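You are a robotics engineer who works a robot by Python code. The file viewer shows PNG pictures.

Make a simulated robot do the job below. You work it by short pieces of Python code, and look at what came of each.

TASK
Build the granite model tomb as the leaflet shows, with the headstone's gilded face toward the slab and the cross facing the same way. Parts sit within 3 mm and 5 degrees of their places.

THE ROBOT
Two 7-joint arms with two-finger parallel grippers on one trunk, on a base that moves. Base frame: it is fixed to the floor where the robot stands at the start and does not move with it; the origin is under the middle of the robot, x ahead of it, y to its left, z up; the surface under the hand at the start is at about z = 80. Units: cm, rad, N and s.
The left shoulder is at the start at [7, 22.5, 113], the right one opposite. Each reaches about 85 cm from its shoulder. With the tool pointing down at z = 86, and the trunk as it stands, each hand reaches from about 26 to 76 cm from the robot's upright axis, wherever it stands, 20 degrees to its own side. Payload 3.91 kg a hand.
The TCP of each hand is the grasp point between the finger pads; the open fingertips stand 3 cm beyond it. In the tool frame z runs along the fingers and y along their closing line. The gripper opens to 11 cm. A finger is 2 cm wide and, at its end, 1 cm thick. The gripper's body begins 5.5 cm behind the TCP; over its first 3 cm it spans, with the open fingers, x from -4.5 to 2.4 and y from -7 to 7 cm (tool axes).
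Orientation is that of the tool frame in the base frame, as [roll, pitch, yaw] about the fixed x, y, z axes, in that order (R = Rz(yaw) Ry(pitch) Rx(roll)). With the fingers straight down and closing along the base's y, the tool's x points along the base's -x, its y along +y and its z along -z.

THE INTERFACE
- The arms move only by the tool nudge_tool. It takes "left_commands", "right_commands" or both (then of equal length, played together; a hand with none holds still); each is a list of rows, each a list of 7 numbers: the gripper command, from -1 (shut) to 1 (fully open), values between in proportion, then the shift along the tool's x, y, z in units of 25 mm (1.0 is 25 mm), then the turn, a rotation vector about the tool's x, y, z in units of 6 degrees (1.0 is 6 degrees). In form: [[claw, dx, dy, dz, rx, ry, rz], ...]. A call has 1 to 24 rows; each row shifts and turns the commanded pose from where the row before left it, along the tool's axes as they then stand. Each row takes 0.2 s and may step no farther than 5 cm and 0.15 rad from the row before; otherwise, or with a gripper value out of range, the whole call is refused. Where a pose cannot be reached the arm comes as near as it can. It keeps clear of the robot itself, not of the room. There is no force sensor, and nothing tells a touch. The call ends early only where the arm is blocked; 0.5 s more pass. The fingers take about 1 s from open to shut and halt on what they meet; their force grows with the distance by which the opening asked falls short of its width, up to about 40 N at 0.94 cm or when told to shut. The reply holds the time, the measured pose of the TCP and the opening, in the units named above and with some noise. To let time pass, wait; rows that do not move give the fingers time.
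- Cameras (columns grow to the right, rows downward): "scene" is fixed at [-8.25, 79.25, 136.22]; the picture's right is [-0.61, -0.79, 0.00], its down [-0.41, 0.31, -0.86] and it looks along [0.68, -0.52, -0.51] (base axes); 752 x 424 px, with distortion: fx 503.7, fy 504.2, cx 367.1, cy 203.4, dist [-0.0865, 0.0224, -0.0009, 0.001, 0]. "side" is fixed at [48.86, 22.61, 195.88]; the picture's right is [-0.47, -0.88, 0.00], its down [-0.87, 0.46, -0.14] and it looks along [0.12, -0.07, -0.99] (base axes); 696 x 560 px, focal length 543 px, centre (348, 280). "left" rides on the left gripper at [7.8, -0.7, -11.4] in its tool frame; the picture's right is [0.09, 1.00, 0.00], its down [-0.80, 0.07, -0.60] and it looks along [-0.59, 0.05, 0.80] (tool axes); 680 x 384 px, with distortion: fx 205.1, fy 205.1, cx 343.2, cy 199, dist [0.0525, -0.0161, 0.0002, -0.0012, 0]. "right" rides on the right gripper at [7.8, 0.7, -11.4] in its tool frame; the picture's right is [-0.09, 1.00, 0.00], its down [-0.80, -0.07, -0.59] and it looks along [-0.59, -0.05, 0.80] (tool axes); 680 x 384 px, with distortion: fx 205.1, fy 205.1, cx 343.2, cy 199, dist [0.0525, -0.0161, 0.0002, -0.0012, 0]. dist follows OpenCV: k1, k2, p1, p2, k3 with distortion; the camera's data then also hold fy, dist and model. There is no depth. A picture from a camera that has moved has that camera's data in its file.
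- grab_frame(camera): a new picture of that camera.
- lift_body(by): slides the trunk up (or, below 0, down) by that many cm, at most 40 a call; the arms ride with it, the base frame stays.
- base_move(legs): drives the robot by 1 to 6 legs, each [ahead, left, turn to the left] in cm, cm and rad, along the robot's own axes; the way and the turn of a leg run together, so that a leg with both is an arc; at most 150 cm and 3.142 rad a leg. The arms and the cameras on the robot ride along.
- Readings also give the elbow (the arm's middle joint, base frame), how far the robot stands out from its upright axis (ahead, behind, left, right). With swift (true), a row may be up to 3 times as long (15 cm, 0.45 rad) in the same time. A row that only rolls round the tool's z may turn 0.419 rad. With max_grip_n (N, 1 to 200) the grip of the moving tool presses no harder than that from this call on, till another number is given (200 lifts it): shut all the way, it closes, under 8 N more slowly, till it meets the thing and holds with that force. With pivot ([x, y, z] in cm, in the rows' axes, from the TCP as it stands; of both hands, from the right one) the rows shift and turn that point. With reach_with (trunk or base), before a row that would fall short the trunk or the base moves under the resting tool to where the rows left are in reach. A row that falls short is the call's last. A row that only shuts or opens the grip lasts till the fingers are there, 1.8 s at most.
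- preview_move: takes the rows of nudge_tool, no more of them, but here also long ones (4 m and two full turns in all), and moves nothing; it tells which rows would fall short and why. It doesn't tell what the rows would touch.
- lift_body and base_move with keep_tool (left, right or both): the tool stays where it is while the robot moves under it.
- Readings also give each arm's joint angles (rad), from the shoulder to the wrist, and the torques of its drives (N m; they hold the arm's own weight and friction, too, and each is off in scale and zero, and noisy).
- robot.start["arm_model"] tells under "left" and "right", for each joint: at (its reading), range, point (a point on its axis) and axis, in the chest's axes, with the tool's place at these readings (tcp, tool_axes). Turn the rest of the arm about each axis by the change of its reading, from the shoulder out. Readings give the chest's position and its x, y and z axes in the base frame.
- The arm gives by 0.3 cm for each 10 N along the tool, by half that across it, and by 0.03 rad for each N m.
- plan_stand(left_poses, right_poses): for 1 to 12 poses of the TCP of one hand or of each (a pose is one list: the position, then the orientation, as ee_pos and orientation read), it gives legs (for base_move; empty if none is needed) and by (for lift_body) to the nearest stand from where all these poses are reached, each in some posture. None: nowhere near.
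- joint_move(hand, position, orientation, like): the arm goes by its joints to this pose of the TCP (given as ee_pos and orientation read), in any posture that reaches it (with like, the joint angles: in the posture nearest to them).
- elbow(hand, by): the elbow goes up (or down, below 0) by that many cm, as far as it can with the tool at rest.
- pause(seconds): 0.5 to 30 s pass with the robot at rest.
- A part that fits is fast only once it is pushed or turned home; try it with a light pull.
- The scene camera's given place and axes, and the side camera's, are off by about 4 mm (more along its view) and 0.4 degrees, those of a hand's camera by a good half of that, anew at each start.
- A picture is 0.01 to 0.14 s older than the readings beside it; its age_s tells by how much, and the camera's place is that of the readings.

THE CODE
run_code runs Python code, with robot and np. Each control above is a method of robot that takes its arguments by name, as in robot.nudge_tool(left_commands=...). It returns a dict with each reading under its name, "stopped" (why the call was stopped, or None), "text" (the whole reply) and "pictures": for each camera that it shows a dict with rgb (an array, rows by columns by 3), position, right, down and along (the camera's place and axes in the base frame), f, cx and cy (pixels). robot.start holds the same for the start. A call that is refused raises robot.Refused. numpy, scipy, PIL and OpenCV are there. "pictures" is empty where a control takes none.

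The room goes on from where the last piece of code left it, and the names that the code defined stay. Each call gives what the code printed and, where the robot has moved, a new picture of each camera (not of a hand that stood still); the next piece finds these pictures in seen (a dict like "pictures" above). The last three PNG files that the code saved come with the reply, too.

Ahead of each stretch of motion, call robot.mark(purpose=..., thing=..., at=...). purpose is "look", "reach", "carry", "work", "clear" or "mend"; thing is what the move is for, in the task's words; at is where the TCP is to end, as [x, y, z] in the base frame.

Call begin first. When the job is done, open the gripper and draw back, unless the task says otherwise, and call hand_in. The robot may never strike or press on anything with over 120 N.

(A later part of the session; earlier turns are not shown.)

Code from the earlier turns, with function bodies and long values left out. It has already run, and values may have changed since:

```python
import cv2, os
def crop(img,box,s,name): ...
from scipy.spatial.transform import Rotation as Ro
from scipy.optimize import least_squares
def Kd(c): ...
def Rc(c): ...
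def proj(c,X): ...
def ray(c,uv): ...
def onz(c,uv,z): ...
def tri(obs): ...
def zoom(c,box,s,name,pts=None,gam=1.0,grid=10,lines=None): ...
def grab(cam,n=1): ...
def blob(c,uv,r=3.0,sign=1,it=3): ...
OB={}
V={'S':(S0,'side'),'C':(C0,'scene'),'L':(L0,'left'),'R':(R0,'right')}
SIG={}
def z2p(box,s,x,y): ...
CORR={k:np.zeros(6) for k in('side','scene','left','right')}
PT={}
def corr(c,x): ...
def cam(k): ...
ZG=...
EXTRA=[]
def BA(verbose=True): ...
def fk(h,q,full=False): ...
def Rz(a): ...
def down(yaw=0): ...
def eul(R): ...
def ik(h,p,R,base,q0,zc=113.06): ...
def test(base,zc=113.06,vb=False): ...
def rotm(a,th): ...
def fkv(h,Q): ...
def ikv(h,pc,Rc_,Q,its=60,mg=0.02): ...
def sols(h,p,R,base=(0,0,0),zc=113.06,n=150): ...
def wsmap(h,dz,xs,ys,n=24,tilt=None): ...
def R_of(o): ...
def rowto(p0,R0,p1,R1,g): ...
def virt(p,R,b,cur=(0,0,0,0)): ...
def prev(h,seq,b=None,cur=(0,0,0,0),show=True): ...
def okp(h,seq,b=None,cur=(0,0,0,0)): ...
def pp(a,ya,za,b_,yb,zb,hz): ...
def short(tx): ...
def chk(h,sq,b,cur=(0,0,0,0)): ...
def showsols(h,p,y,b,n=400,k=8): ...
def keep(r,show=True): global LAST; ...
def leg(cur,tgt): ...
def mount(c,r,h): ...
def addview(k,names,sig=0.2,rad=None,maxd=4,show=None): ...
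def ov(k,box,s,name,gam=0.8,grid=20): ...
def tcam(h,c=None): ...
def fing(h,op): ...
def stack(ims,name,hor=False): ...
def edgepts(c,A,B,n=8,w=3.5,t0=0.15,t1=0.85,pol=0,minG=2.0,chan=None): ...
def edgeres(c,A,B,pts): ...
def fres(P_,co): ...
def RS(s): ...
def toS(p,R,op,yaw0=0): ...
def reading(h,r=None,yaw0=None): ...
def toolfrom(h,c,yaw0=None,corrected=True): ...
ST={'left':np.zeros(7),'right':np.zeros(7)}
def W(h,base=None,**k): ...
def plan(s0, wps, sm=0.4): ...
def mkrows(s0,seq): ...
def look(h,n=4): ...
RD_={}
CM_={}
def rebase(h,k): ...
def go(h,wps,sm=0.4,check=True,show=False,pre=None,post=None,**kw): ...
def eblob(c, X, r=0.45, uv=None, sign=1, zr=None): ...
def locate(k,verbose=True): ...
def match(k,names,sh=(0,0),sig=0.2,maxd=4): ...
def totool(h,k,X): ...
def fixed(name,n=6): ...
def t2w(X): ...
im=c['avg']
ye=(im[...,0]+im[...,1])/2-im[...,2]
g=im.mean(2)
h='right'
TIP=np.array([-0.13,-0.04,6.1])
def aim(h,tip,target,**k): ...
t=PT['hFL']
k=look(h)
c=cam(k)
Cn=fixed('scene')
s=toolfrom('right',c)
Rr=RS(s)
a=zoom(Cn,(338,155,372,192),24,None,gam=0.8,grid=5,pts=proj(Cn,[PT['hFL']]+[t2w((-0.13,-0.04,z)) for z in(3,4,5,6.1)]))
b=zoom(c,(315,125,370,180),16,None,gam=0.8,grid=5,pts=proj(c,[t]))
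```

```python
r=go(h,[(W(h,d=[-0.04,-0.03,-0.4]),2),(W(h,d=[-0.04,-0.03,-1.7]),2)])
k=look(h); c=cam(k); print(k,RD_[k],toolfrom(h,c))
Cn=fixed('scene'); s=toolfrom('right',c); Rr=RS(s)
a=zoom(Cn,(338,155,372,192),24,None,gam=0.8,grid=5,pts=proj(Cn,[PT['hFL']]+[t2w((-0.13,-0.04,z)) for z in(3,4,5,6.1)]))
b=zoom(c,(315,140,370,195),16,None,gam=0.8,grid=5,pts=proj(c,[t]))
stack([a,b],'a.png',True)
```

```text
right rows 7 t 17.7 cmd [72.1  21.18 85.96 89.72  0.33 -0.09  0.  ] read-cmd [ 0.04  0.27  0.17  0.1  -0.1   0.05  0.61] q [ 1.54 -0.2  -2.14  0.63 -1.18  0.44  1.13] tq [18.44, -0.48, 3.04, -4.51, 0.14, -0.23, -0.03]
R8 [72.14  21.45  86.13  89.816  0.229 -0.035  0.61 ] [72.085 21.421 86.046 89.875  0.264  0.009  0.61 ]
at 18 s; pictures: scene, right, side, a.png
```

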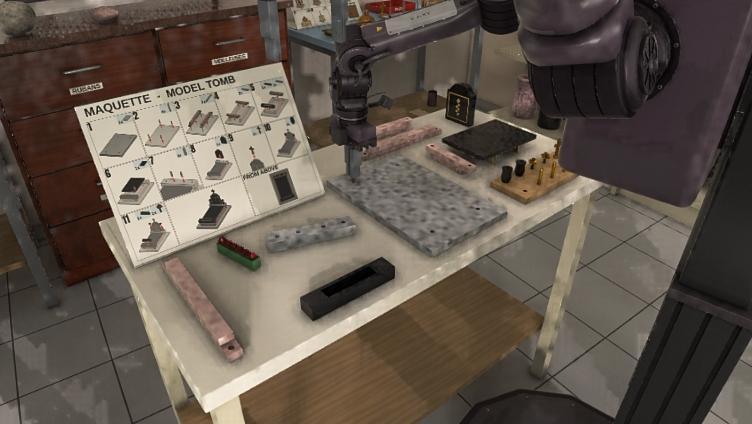

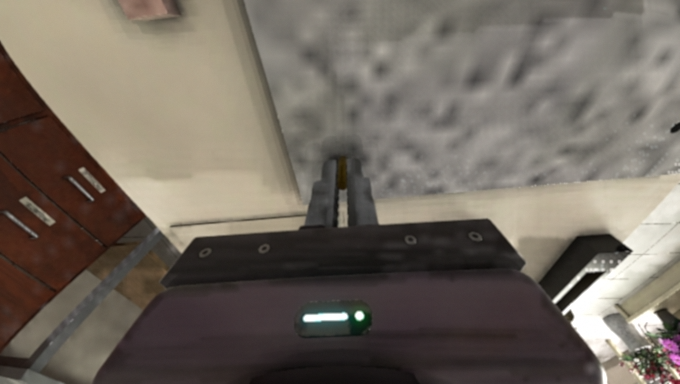

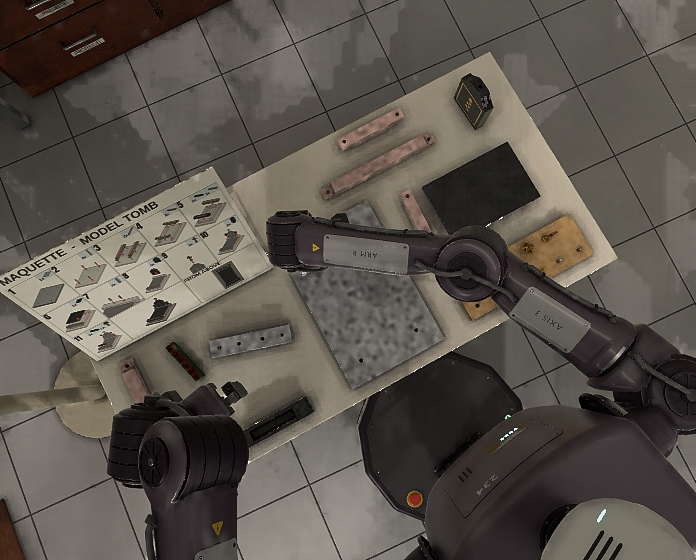

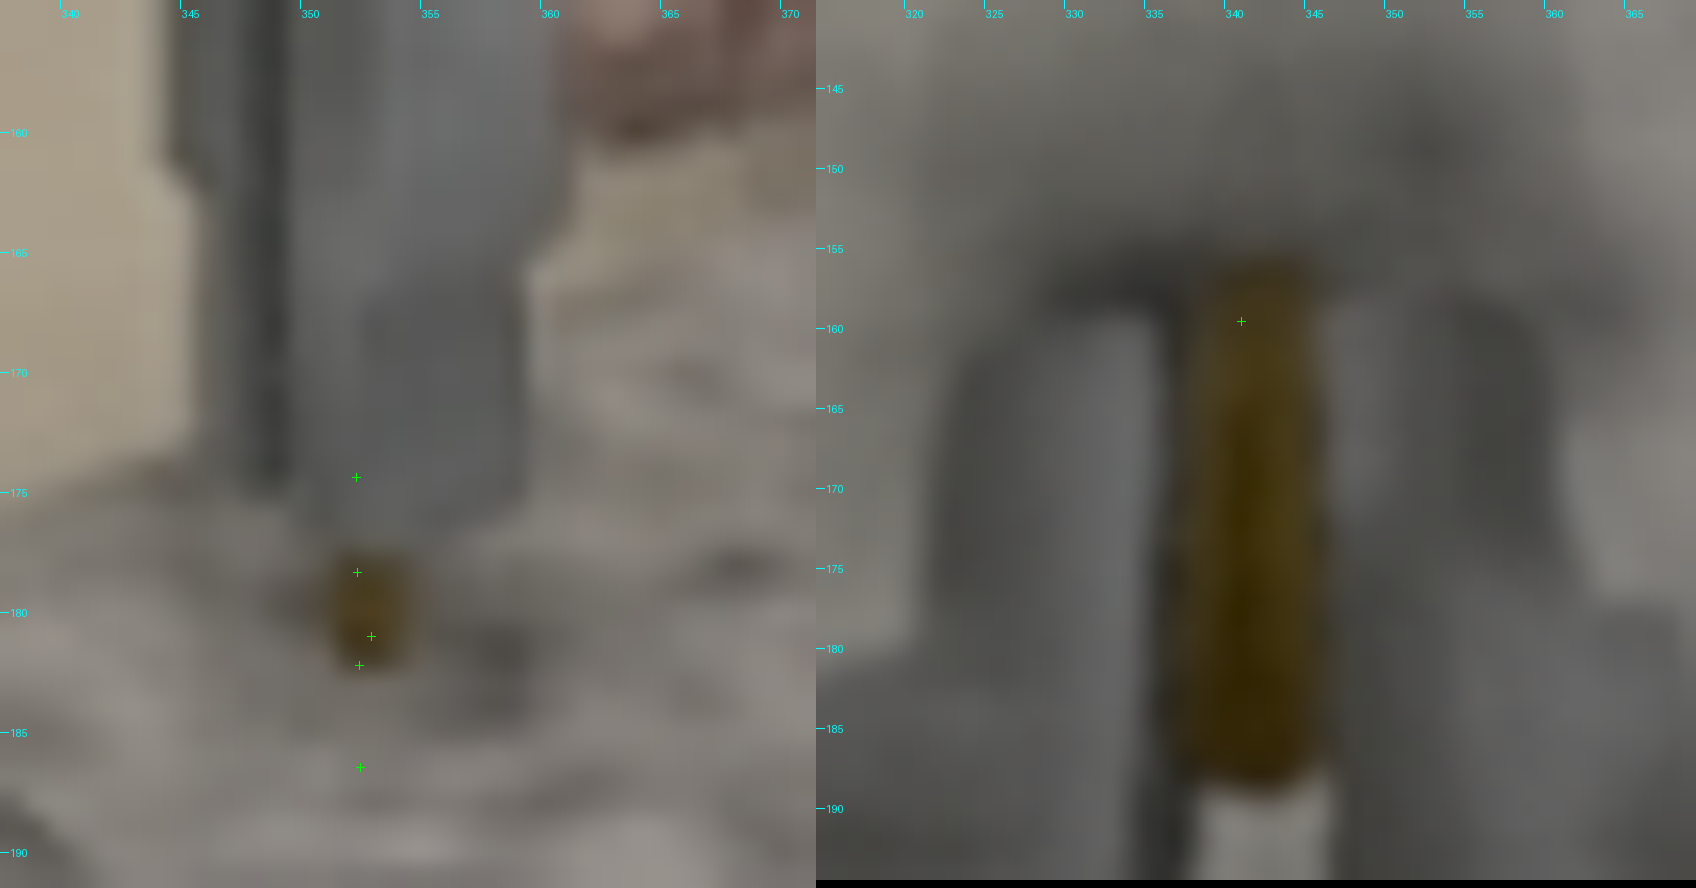

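```python
def shift(a,b,box,mode=cv2.MOTION_TRANSLATION):
    # sub-pixel motion of a patch from picture a to picture b
    A=a['avg'].mean(2).astype(np.float32); B=b['avg'].mean(2).astype(np.float32)
    T=A[box[1]:box[3],box[0]:box[2]]; m=14; x0=max(0,box[0]-m); y0=max(0,box[1]-m)
    res=cv2.matchTemplate(B[y0:box[3]+m,x0:box[2]+m],T,cv2.TM_CCOEFF_NORMED); j,i=np.unravel_index(res.argmax(),res.shape)
    M=np.array([[1,0,x0+i],[0,1,y0+j]],np.float32)
    try: cc,M=cv2.findTransformECC(T,B,M,mode,(3,100,1e-6),None,1)
    except Exception: cc=-1
    return (M[:,2]-box[:2]).round(2),round(cc,3)
Cp=Cn; cp=c
r=go(h,[(W(h,d=[0,0,-0.4]),1.5)])
k=look(h); c=cam(k); print(k,RD_[k],toolfrom(h,c)); Cn=fixed('scene')
print('hand in scene px',shift(Cp,Cn,(338,110,372,140)),'pin top',shift(cp,c,(336,182,348,196)),'plate',shift(cp,c,(420,60,520,140)))
```

```text
right rows 4 t 18.5 cmd [72.1  21.18 85.56 89.72  0.33 -0.09  0.  ] read-cmd [ 0.02  0.29  0.53 -0.08  0.07  0.05  0.61] q [ 1.54 -0.2  -2.15  0.62 -1.18  0.44  1.13] tq [14.11, 0.35, 1.9, -3.41, 0.14, -0.34, -0.1]
R9 [72.12  21.47  86.09  89.644  0.401 -0.036  0.61 ] [72.143 21.414 86.071 89.814  0.285 -0.139  0.61 ]
hand in scene px (array([0.37, 0.34]), 0.919) pin top (array([0.05, 0.01]), 0.998) plate (array([0.33, 0.06]), 0.999)
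at 19 s; pictures: scene, side
```

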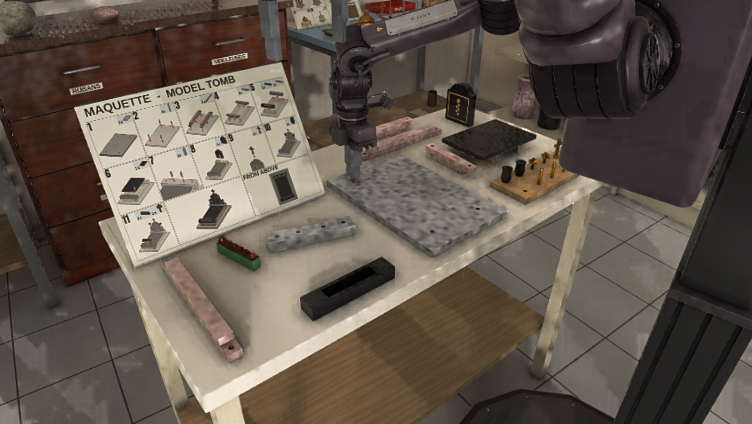

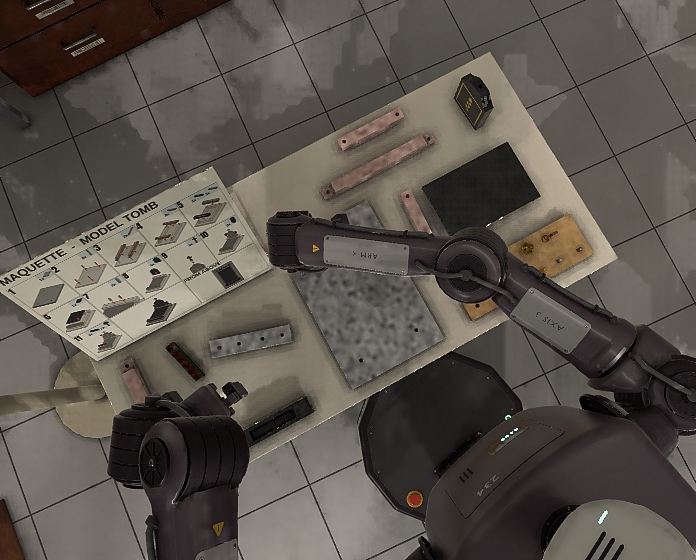

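```python
LOG={'left':[],'right':[]}
def logpose(h,k=None):
    a=reading(h) if k is None else toolfrom(h,cam(k))
    LOG[h].append([ST[h].copy(),a])
def refit(h,n=12):
    L=LOG[h][-n:]; c0=np.mean([a[:3] for a,b in L],0)
    def ap(x,s):
        G=Ro.from_rotvec(x[:3]).as_matrix(); return toS(G@(s[:3]-c0)+c0+x[3:],G@RS(s),s[6],s[3])
    f=lambda x:np.concatenate([(ap(x,a)-b)[:6]/np.array([.1,.1,.1,.25,.25,.25]) for a,b in L])
    r=least_squares(f,np.zeros(6),loss='soft_l1',x_scale=[.001]*3+[.1]*3); x=r.x
    for e in LOG[h]: e[0]=ap(x,e[0])
    ST[h]=ap(x,ST[h]); print('refit',h,np.degrees(x[:3]).round(2),x[3:].round(2),'last res',(L[-1][1]-L[-1][0])[:6].round(2))
LOG['right']=[[CM_[k],toolfrom('right',cam(k))] for k in('R7','R8')]
refit('right')
h='right'; p=PT['pin2']
robot.mark(purpose='clear',thing='first brass pin',at=[ST[h][0],ST[h][1],90])
r=go(h,[],pre=2.2)
robot.mark(purpose='reach',thing='second brass pin',at=[p[0],p[1],86.2])
r=go(h,[(W(h,z=90.5),8),(W(h,d=[-2,-2,6.3],yaw=90,tilt=(0,0)),14),(W(h,p=[p[0]+1,p[1]+1.5,92],yaw=90,tilt=(0,0)),20),(W(h,p=[p[0],p[1],90],yaw=90,tilt=(0,0)),10),(W(h,p=[p[0],p[1],86.2],yaw=90,tilt=(0,0)),7)])
k=look(h); match(k,['v1','v2','s1n','s1f','hFR']); locate(k); logpose(h,k); print(RD_[k]); print('pin in tool',totool(h,k,p))
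```

```text
refit right [-0.05  0.08  0.19] [-0.03  0.21  0.11] last res [ 0.02  0.03 -0.02 -0.03 -0.01  0.01]
right rows 1 t 19.6 cmd [72.07 21.39 85.67 89.91  0.28 -0.    2.2 ] read-cmd [-0.06  0.17  0.13 -0.09  0.07 -0.09  0.02] q [ 1.53 -0.21 -2.15  0.62 -1.17  0.44  1.13] tq [18.7, -0.38, 2.82, -4.8, 0.13, -0.06, -0.04]
right rows 20 t 24.7 cmd [ 45.73 -10.99  86.2   90.     0.     0.     2.2 ] read-cmd [-0.01  0.07  0.03 -0.3  -0.06  0.09  0.02] q [ 1.7   1.26 -2.19  2.39 -1.19 -0.33  1.26] tq [6.9, -0.7, 5.13, 0.92, 0.02, -0.11, 0.02]
no match v1 [285.733 236.282] None
no match s1n [210.919 243.011] None
no match hFR [168.351 298.864] None
R10 corr [-0.02  0.02 -0.11] [-0.08 -0.04 -0.02] res {'s1f': (0.0, 0.1), 'v2': (-0.0, -0.1)} 
  tool [ 45.85 -11.11  86.11  89.9   -0.1    0.09   2.22]
[ 45.72  -10.92   86.23   89.702  -0.057   0.092   2.22 ]
pin in tool [-0.124  0.114  1.1  ]
at 25 s; pictures: scene, right, side
```

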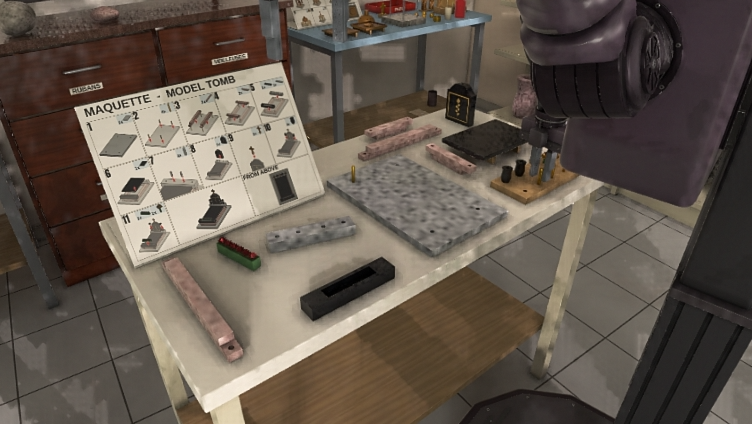

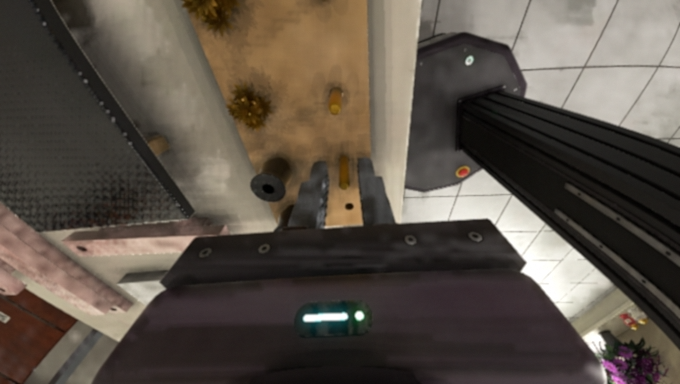

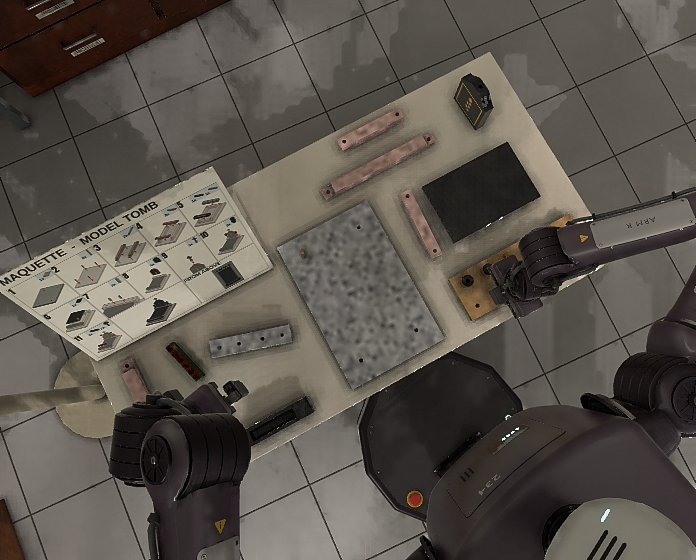

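```python
h='right'; t=PT['hFR']; TIP=np.array([-0.124,-0.04,6.12])
r=go(h,[],pre=0)
robot.mark(purpose='carry',thing='second brass pin',at=[t[0],t[1]-0.12,86.1])
U=dict(yaw=90,tilt=(0,0))
r=go(h,[(W(h,z=88.5),5),(W(h,z=92.2),12),(aim(h,TIP,t+[-1,-.7,5.3],**U),20),(aim(h,TIP,t+[0,0,4.3],**U),8),(aim(h,TIP,t+[0,0,2.3],**U),5)])
def pinimg(c):
    im=c['avg']; ye=(im[...,0]+im[...,1])/2-im[...,2]; us=[]
    for v in(155,157,159):
        row=ye[v,334:352]-np.median(ye[v,328:335]); w=np.clip(row-0.2*row.max(),0,None); us.append((w*np.arange(334,352)).sum()/w.sum())
    return np.round(us,2),ye[146:160,341:345].mean(1).round(0)
k=look(h); match(k,['hFR','hNR','k2l']); locate(k); logpose(h,k); print(RD_[k]); c=cam(k)
print('hole in tool',totool(h,k,t)); print(pinimg(c),'\n',pinimg(cam('R6')))
def pinview(k,t,box):
    global s,Rr
    c=cam(k); Cn=fixed('scene'); s=toolfrom('right',c); Rr=RS(s); u=proj(Cn,t)[0].astype(int)
    a=zoom(Cn,(u[0]-12,u[1]-26,u[0]+12,u[1]+6),20,None,gam=0.8,grid=5,pts=proj(Cn,[t,t2w(TIP),t2w(TIP-[0,0,1.5])]))
    b=zoom(c,box,10,None,gam=0.8,grid=5,pts=proj(c,[t,t2w(TIP)]))
    stack([a,b],'a.png',True)
pinview(k,t,(318,132,368,196))
```

```text
right rows 1 t 25.5 cmd [ 45.73 -10.99  86.2   90.     0.     0.     0.  ] read-cmd [-0.05  0.04  0.07 -0.3  -0.06  0.15  0.6 ] q [ 1.7   1.26 -2.19  2.39 -1.19 -0.33  1.26] tq [7.01, -1.11, 5.16, 1.28, 0.01, -0.2, -0.02]
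right rows 17 t 30.1 cmd [72.31  8.08 89.66 90.    0.    0.    0.  ] read-cmd [-0.24  0.08  0.05 -0.3  -0.11  0.15  0.6 ] q [ 1.7   0.3  -2.04  1.22 -1.2   0.26  1.14] tq [18.6, 0.57, 6.56, -2.56, 0.05, -0.23, 0.02]
R11 corr [ 0.03 -0.02  0.12] [-0.09 -0.11 -0.07] res {'hNR': (0.0, 0.1), 'hFR': (-0.1, -0.1), 'k2l': (0.0, -0.1)} 
  tool [72.26  8.1  89.65 89.78  0.02  0.15  0.6 ]
[72.07   8.16  89.71  89.702 -0.114  0.149  0.6  ]
hole in tool [-0.108 -0.109  8.412]
(array([342.32, 342.3 , 342.23]), array([ 3.,  3.,  4.,  6.,  9., 13., 19., 24., 29., 33., 36., 38., 40., 42.])) 
 (array([342.24, 342.24, 342.11]), array([ 2.,  2.,  2.,  3.,  5.,  9., 15., 20., 25., 29., 32., 34., 36., 38.]))
at 30 s; pictures: scene, right, side, a.png
```

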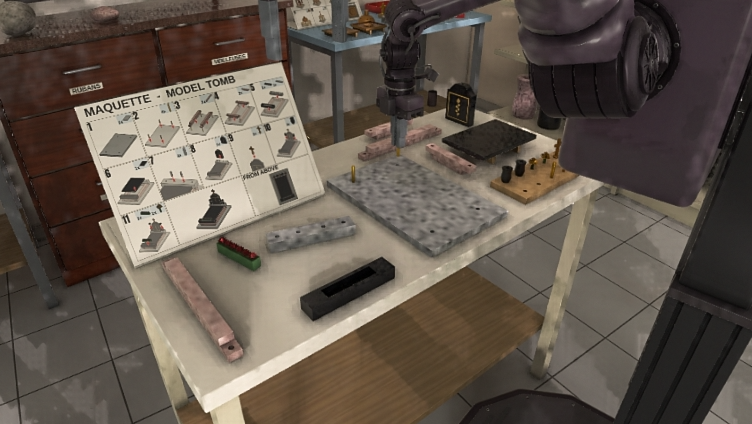

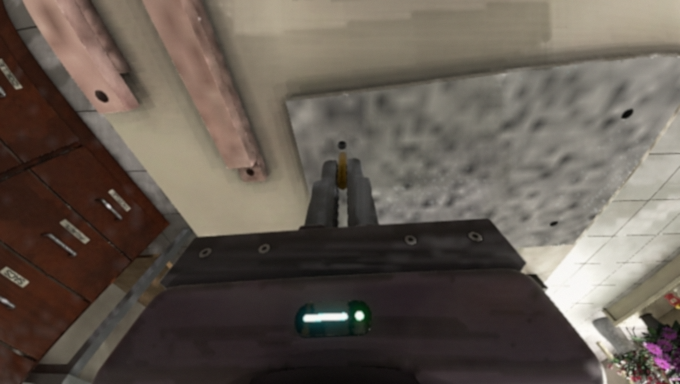

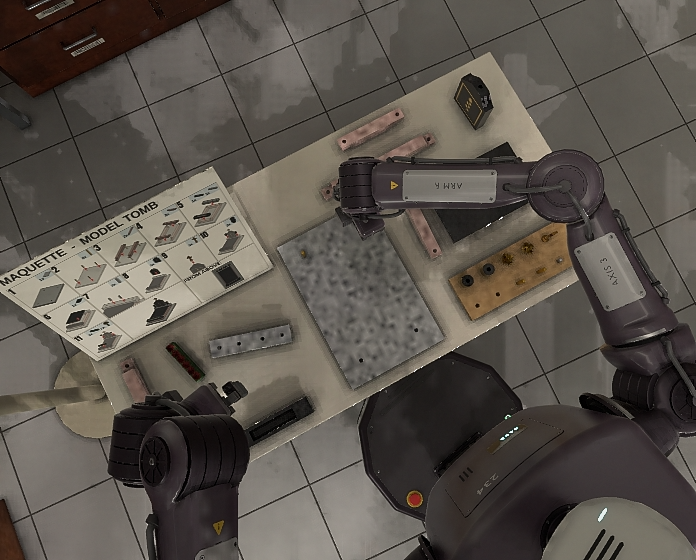

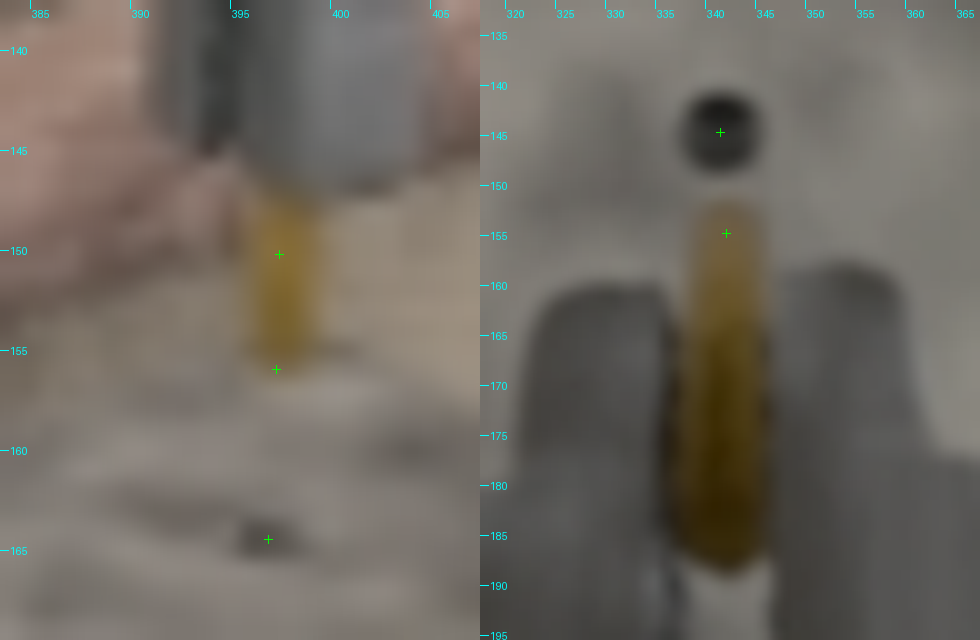

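```python
def zerr(h):
    c=robot.grab_frame(camera=h)['pictures'][h]; c=corr(c,CORR[h])
    return ((reading(h)+toolfrom(h,c))/2-ST[h])[:3]
def insert(h,k,tip,t,depth,press=0.35,first=0.65,v=2.5):
    s=toolfrom(h,cam(k)); now=s[:3]+RS(s)@tip; d=np.array(t)-now; e0=(s-ST[h])[:3]; print('to go',d.round(2)); b=ST[h].copy()
    go(h,[(W(h,b,d=d+[0,0,min(1.0,-d[2]/2)]),4),(W(h,b,d=d-[0,0,first]),v)])
    e=zerr(h)-e0; print('err at entry',e.round(2))
    if e[2]>0.36: raise RuntimeError('not entered')
    go(h,[(W(h,b,d=d-[0,0,depth+press]),v)])
    e=zerr(h)-e0; print('err at end',e.round(2)); return e
TIP=np.array([-0.10,-0.03,6.12])
e=insert(h,'R11',TIP,t,1.3)
```

```text
to go [ 0.07  0.01 -2.29]
right rows 7 t 31.7 cmd [72.38  8.09 86.72 90.    0.    0.    0.  ] read-cmd [ 0.05  0.23 -0.27 -0.18 -0.06  0.15  0.6 ] q [ 1.65  0.28 -2.09  1.18 -1.13  0.25  1.14] tq [18.09, 1.49, 5.43, -3.23, -0.16, -0.29, -0.08]
err at entry [ 0.03  0.15 -0.23]
right rows 4 t 32.7 cmd [72.38  8.09 85.72 90.    0.    0.    0.  ] read-cmd [-0.15  0.32  0.43 -0.3  -0.11  0.09  0.6 ] q [ 1.64  0.27 -2.09  1.16 -1.13  0.25  1.14] tq [14.18, -0.21, 4.1, -3.09, 0.34, -0.39, -0.06]
err at end [-0.04  0.19  0.42]
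at 33 s; pictures: scene, right, side
```

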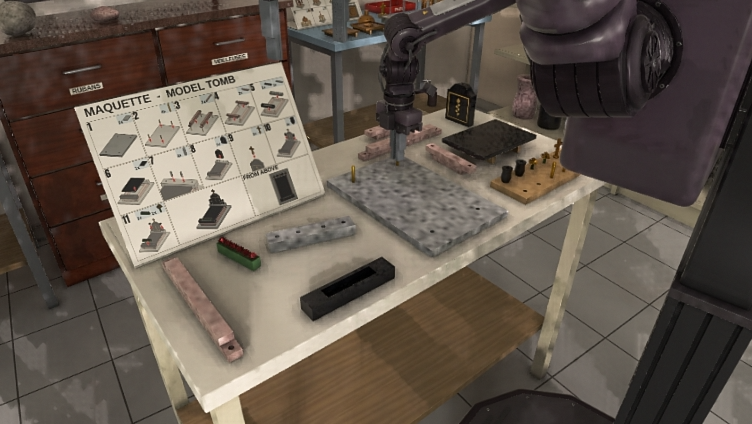

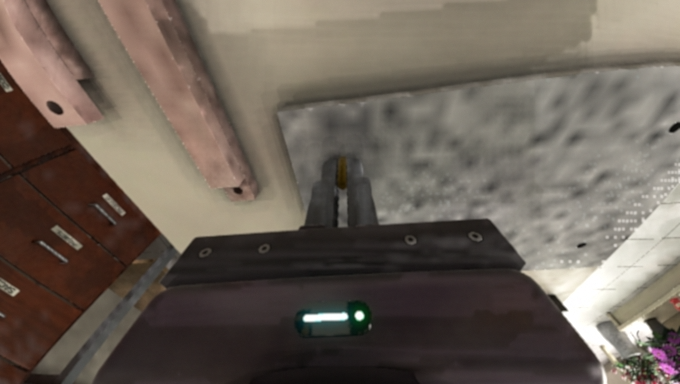

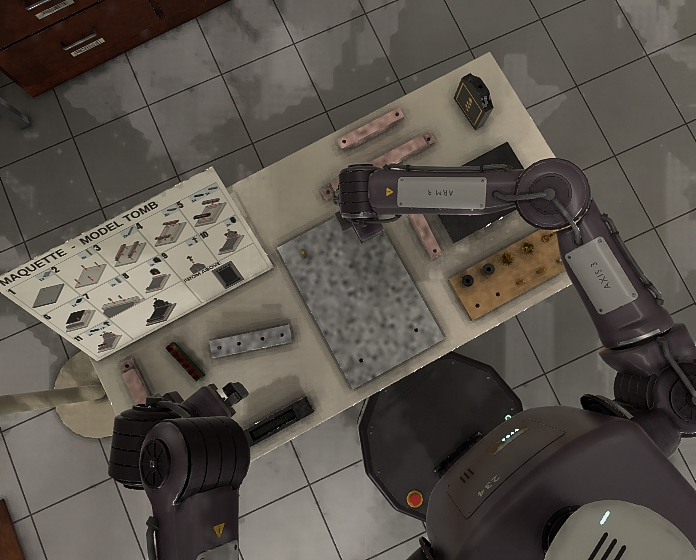

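```python
h='right'; refit(h); p=PT['pin3']
robot.mark(purpose='clear',thing='second brass pin',at=[ST[h][0],ST[h][1],90])
r=go(h,[],pre=2.2)
robot.mark(purpose='reach',thing='third brass pin',at=[p[0],p[1],86.2])
r=go(h,[(W(h,z=90.5),8),(W(h,d=[-2,-1.5,6.5],**U),14),(W(h,p=[p[0]+1,p[1]+2,92],**U),20),(W(h,p=[p[0],p[1],89.5],**U),10),(W(h,p=[p[0],p[1],86.25],**U),7)])
k=look(h); c=cam(k); print(RD_[k])
zoom(c,(220,0,420,230),5,'a.png',pts=proj(c,[PT[n] for n in('pin3','pin4','v2','s1f')]+[np.r_[PT['pin2'][:2],81.1]]),gam=0.8,grid=20)
```

```text
refit right [0.02 0.01 0.03] [ 0.01 -0.02 -0.02] last res [-0.06  0.04  0.02 -0.25 -0.    0.14]
right rows 1 t 33.8 cmd [72.39  8.07 85.69 90.03  0.02  0.01  2.2 ] read-cmd [-0.05  0.22 -0.04 -0.33 -0.13  0.08  0.05] q [ 1.63  0.27 -2.09  1.16 -1.12  0.25  1.14] tq [18.01, -0.28, 5.54, -3.22, 0.05, -0.08, -0.01]
right rows 18 t 38.2 cmd [ 45.79 -15.99  86.25  90.     0.     0.     2.2 ] read-cmd [ 0.12  0.27  0.2  -0.18 -0.11  0.15  0.05] q [ 1.78  1.49 -2.26  2.38 -1.22 -0.33  1.03] tq [4.72, -2.38, 4.9, 1.05, -0.02, -0.1, 0.02]
[ 45.91  -15.72   86.45   89.816  -0.114   0.149   2.25 ]
at 38 s; pictures: scene, right, side, a.png
```

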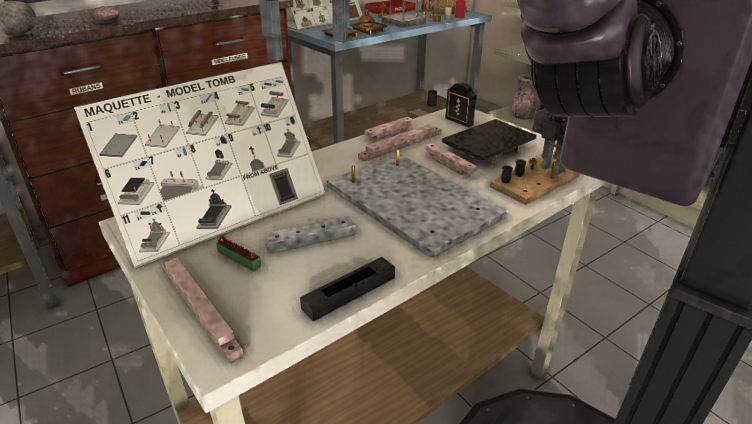

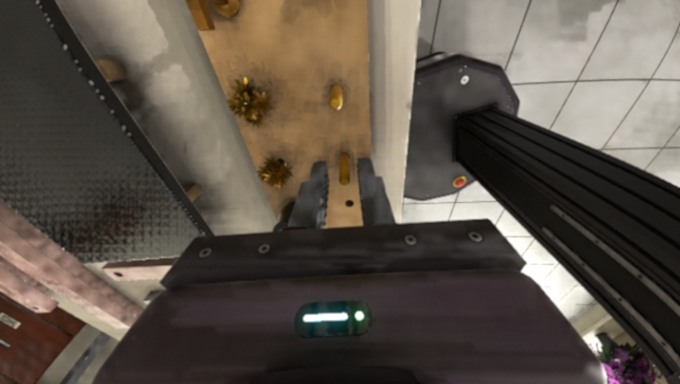

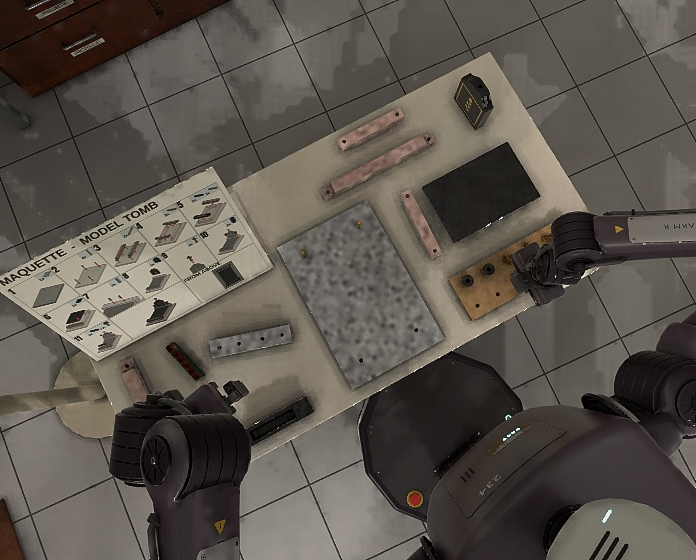

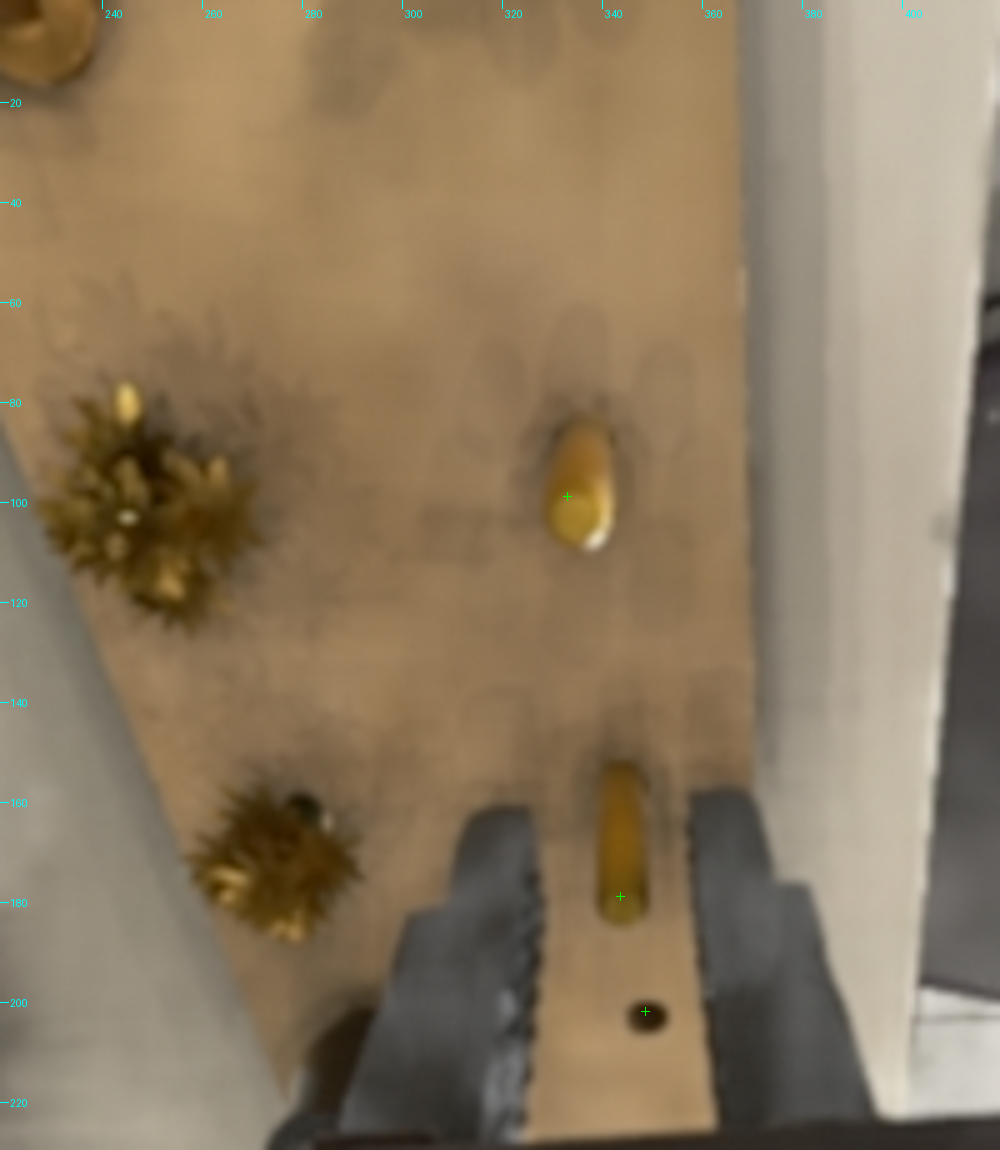

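```python
k='R12'
OB['pin3'][k]=z2p((220,0),5,623,906); OB['pin4'][k]=z2p((220,0),5,574,514); SIG[('pin3',k)]=SIG[('pin4',k)]=0.4
Sn=grab('side',6); Cn=grab('scene',6); V['S2']=(Sn,'side'); V['C2']=(Cn,'scene')
for n,m in(('th1','pin1'),('th2','pin2')): PT[n]=np.r_[PT[m][:2],81.1]; OB[n]={}
match('S2',['th1','th2']); match('C2',['th1','th2']); match('R10',['th1']); match(k,['th2','s1f'])
ZG.append(['th1','th2'])
EXTRA.append(lambda P_,co:np.r_[(P_('th1')-P_('pin1'))[:2],(P_('th2')-P_('pin2'))[:2]]/0.05)
BA(verbose=['th1','th2','pin3','pin4','hNL','hNR'])
logpose(h,k); pt=totool(h,k,PT['pin3']); print('pin in tool',pt,toolfrom(h,cam(k)))
t=PT['hNL']; TIP=np.array([pt[0],-0.03,pt[2]+5.02])
r=go(h,[],pre=0)
robot.mark(purpose='carry',thing='third brass pin',at=[t[0],t[1]-0.1,86.2])
r=go(h,[(W(h,z=88.5),5),(W(h,z=91,y=-15),12),(aim(h,TIP,t+[0,-1.2,5.0],**U),20),(aim(h,TIP,t+[0,0,4.2],**U),8),(aim(h,TIP,t+[0,0,2.3],**U),5)])
k=look(h); match(k,['hNL']); locate(k); logpose(h,k); print(RD_[k]); c=cam(k)
print('hole in tool',totool(h,k,t)); print(pinimg(c))
pinview(k,t,(318,132,368,196))
```

```text
cost 79.62243146097344 514
side [-0.146 -0.196 -0.149] [-0.055  0.055  0.256] sd [0.112 0.108 0.067] [0.218 0.223 0.134]
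scene [-0.705  0.087  0.194] [ 0.035 -0.109 -0.556] sd [0.052 0.076 0.067] [0.147 0.112 0.156]
left [ 0.046  0.019 -0.142] [0.159 0.12  0.066] sd [0.087 0.072 0.068] [0.027 0.031 0.045]
right [-0.194 -0.    -0.016] [ 0.057 -0.141  0.458] sd [0.082 0.064 0.06 ] [0.024 0.03  0.042]
hNR [47.143  7.923 81.264] [0.04 0.05 0.07] {'S': (-0.0, -0.1), 'C': (0.0, -0.1), 'L': (0.1, -0.1), 'R': (-0.1, 0.1), 'R1': (-0.1, 0.0), 'R2': (0.1, -0.1), 'R11': (0.0, 0.1)}
hNL [46.938 21.107 81.266] [0.05 0.05 0.07] {'S': (-0.0, 0.1), 'C': (-0.0, 0.0), 'L': (-0.1, 0.2), 'R': (-0.1, 0.0), 'R1': (0.1, -0.2), 'R2': (-0.1, 0.0), 'L2': (-0.0, 0.1), 'R6': (0.0, 0.1), 'R7': (-0.0, -0.0)}
pin3 [ 45.778 -15.926  85.052] [0.06 0.06 0.08] {'S': (0.1, -0.0), 'C': (-0.1, -0.4), 'L': (-0.0, -0.2), 'R': (0.3, 0.3), 'R12': (0.0, -0.0)}
pin4 [ 45.864 -20.941  85.054] [0.06 0.06 0.08] {'S': (-0.2, 0.1), 'C': (0.0, -0.2), 'L': (-0.1, 0.0), 'R': (0.2, -0.2), 'R12': (-0.0, -0.0)}
th1 [45.66  -6.    81.226] [0.05 0.05 0.07] {'S2': (-0.0, -0.1), 'C2': (0.1, 0.1), 'R10': (0.0, 0.1)}
th2 [ 45.71  -10.995  81.238] [0.05 0.06 0.07] {'S2': (-0.1, 0.1), 'C2': (-0.1, 0.0), 'R12': (-0.0, -0.0)}
pin in tool [0.152 0.14  1.267] [ 45.922 -15.774  86.319  89.834  -0.047   0.15    2.25 ]
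right rows 1 t 39.2 cmd [ 45.79 -15.99  86.25  90.     0.     0.     0.  ] read-cmd [ 0.04  0.26  0.02 -0.36 -0.23  0.32  0.64] q [ 1.78  1.49 -2.26  2.38 -1.22 -0.32  1.03] tq [5.72, -2.76, 5.75, 0.59, 0.09, -0.24, -0.02]
right rows 17 t 43.5 cmd [46.91 21.26 89.85 90.    0.    0.    0.  ] read-cmd [-0.01  0.19  0.14 -0.36 -0.23  0.21  0.64] q [ 1.75 -0.   -1.95  1.79 -1.16  0.09  1.98] tq [13.58, 2.0, 7.29, -1.6, 0.05, -0.11, -0.06]
R13 corr [-0.01 -0.02 -0.  ] [-0.1   0.03  0.01] res {'hNL': (-0.0, 0.0)} 
  tool [46.95 21.38 89.95 89.85 -0.16  0.14  0.64]
[46.9   21.45  89.99  89.644 -0.228  0.207  0.64 ]
hole in tool [ 0.251 -0.009  8.681]
(array([342.07, 342.03, 342.02]), array([ 7., 10., 15., 21., 26., 31., 34., 37., 40., 43., 44., 46., 47., 47.]))
at 44 s; pictures: scene, right, side, a.png
```

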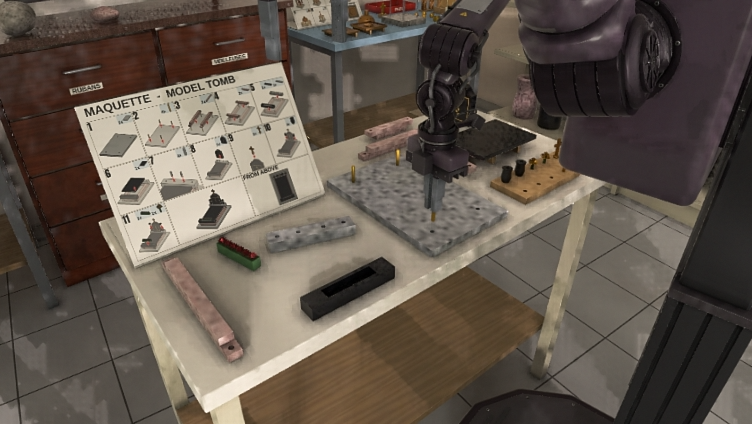

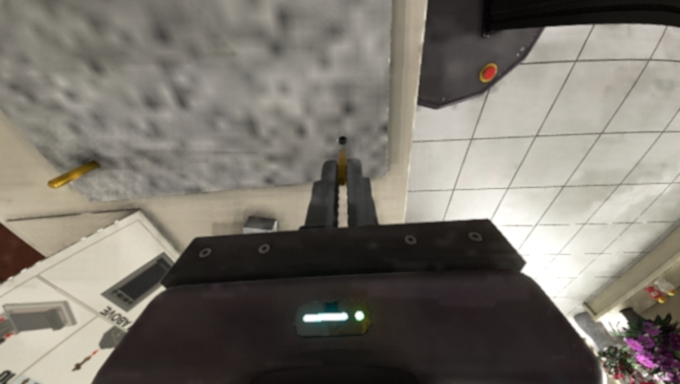

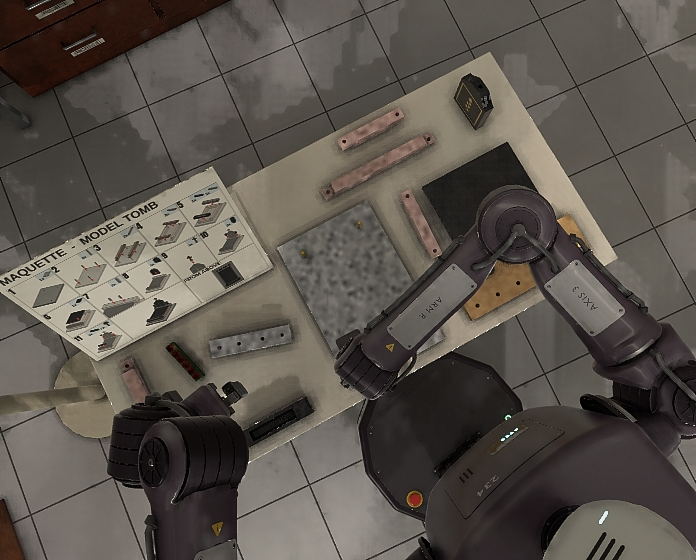

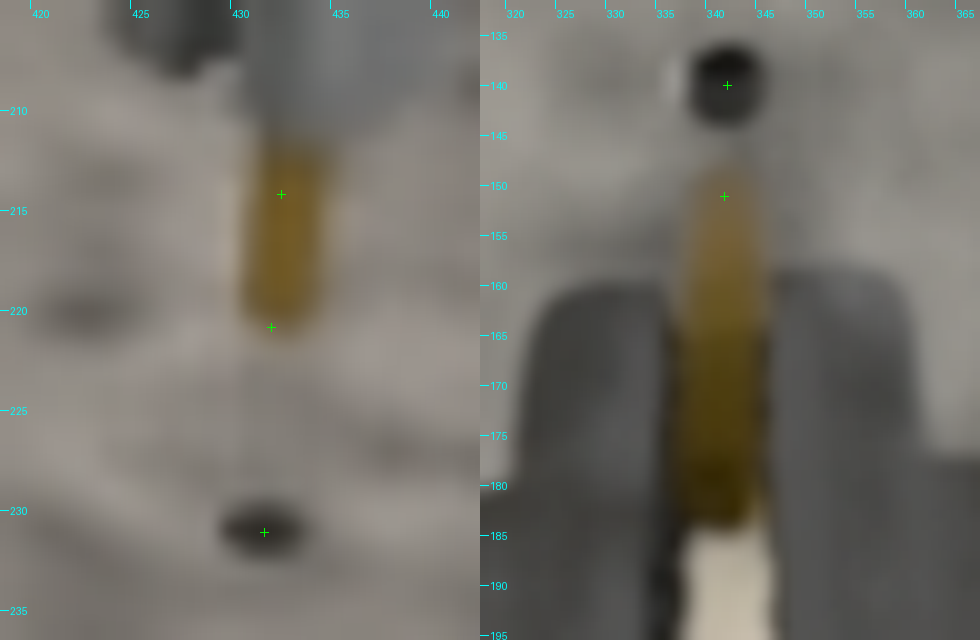

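```python
TIP[0]=0.19
e=insert(h,'R13',TIP,t,1.3)
assert e[2]<0.65
refit(h); p=PT['pin4']
robot.mark(purpose='clear',thing='third brass pin',at=[ST[h][0],ST[h][1],90])
r=go(h,[],pre=2.2)
robot.mark(purpose='reach',thing='fourth brass pin',at=[p[0],p[1],86.2])
q=p+[-0.08,-0.15,0]
r=go(h,[(W(h,z=90),8),(W(h,d=[0,-2,5.2],**U),14),(W(h,p=[q[0],q[1]+2,90.5],**U),20),(W(h,p=[q[0],q[1],89.2],**U),10),(W(h,p=[q[0],q[1],86.2],**U),7)])
k=look(h); c=cam(k); print(k,RD_[k])
PT['th3']=np.r_[PT['pin3'][:2],81.23]
zoom(c,(200,0,420,230),5,'a.png',pts=proj(c,[PT[n] for n in('pin4','dw1','th3')]),gam=0.8,grid=20)
```

```text
to go [-0.03 -0.07 -2.39]
right rows 8 t 45.4 cmd [46.88 21.19 86.81 90.    0.    0.    0.  ] read-cmd [-0.02  0.25  0.15 -0.24 -0.29  0.21  0.64] q [ 1.71 -0.03 -2.01  1.75 -1.11  0.06  1.97] tq [12.85, 0.82, 6.65, -1.74, 0.03, -0.2, -0.03]
err at entry [-0.13  0.1  -0.05]
right rows 4 t 46.5 cmd [46.88 21.19 85.81 90.    0.    0.    0.  ] read-cmd [-0.01  0.12  0.52 -0.36 -0.17  0.15  0.64] q [ 1.7  -0.03 -2.02  1.74 -1.1   0.05  1.96] tq [9.21, 0.19, 3.62, -1.69, 0.08, -0.06, -0.1]
err at end [ 0.01 -0.01  0.44]
refit right [-0.02  0.07 -0.06] [0.02 0.06 0.03] last res [ 0.    0.05  0.05 -0.09 -0.14  0.08]
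right rows 1 t 47.4 cmd [46.92 21.26 85.85 89.94 -0.02  0.07  2.2 ] read-cmd [-0.1   0.16  0.09 -0.29 -0.26  0.08  0.05] q [ 1.69 -0.03 -2.03  1.74 -1.1   0.04  1.96] tq [13.31, 1.64, 6.73, -2.09, -0.07, -0.03, -0.09]
right rows 19 t 52.2 cmd [ 45.78 -21.09  86.2   90.     0.     0.     2.2 ] read-cmd [-0.01  0.02  0.16 -0.36 -0.17  0.15  0.05] q [ 1.68  1.73 -2.13  2.33 -1.25 -0.32  0.76] tq [2.71, -1.61, 5.16, 1.1, 0.03, -0.23, 0.0]
R14 [ 45.77  -21.07   86.36   89.644  -0.171   0.15    2.25 ]
at 52 s; pictures: scene, right, side, a.png
```

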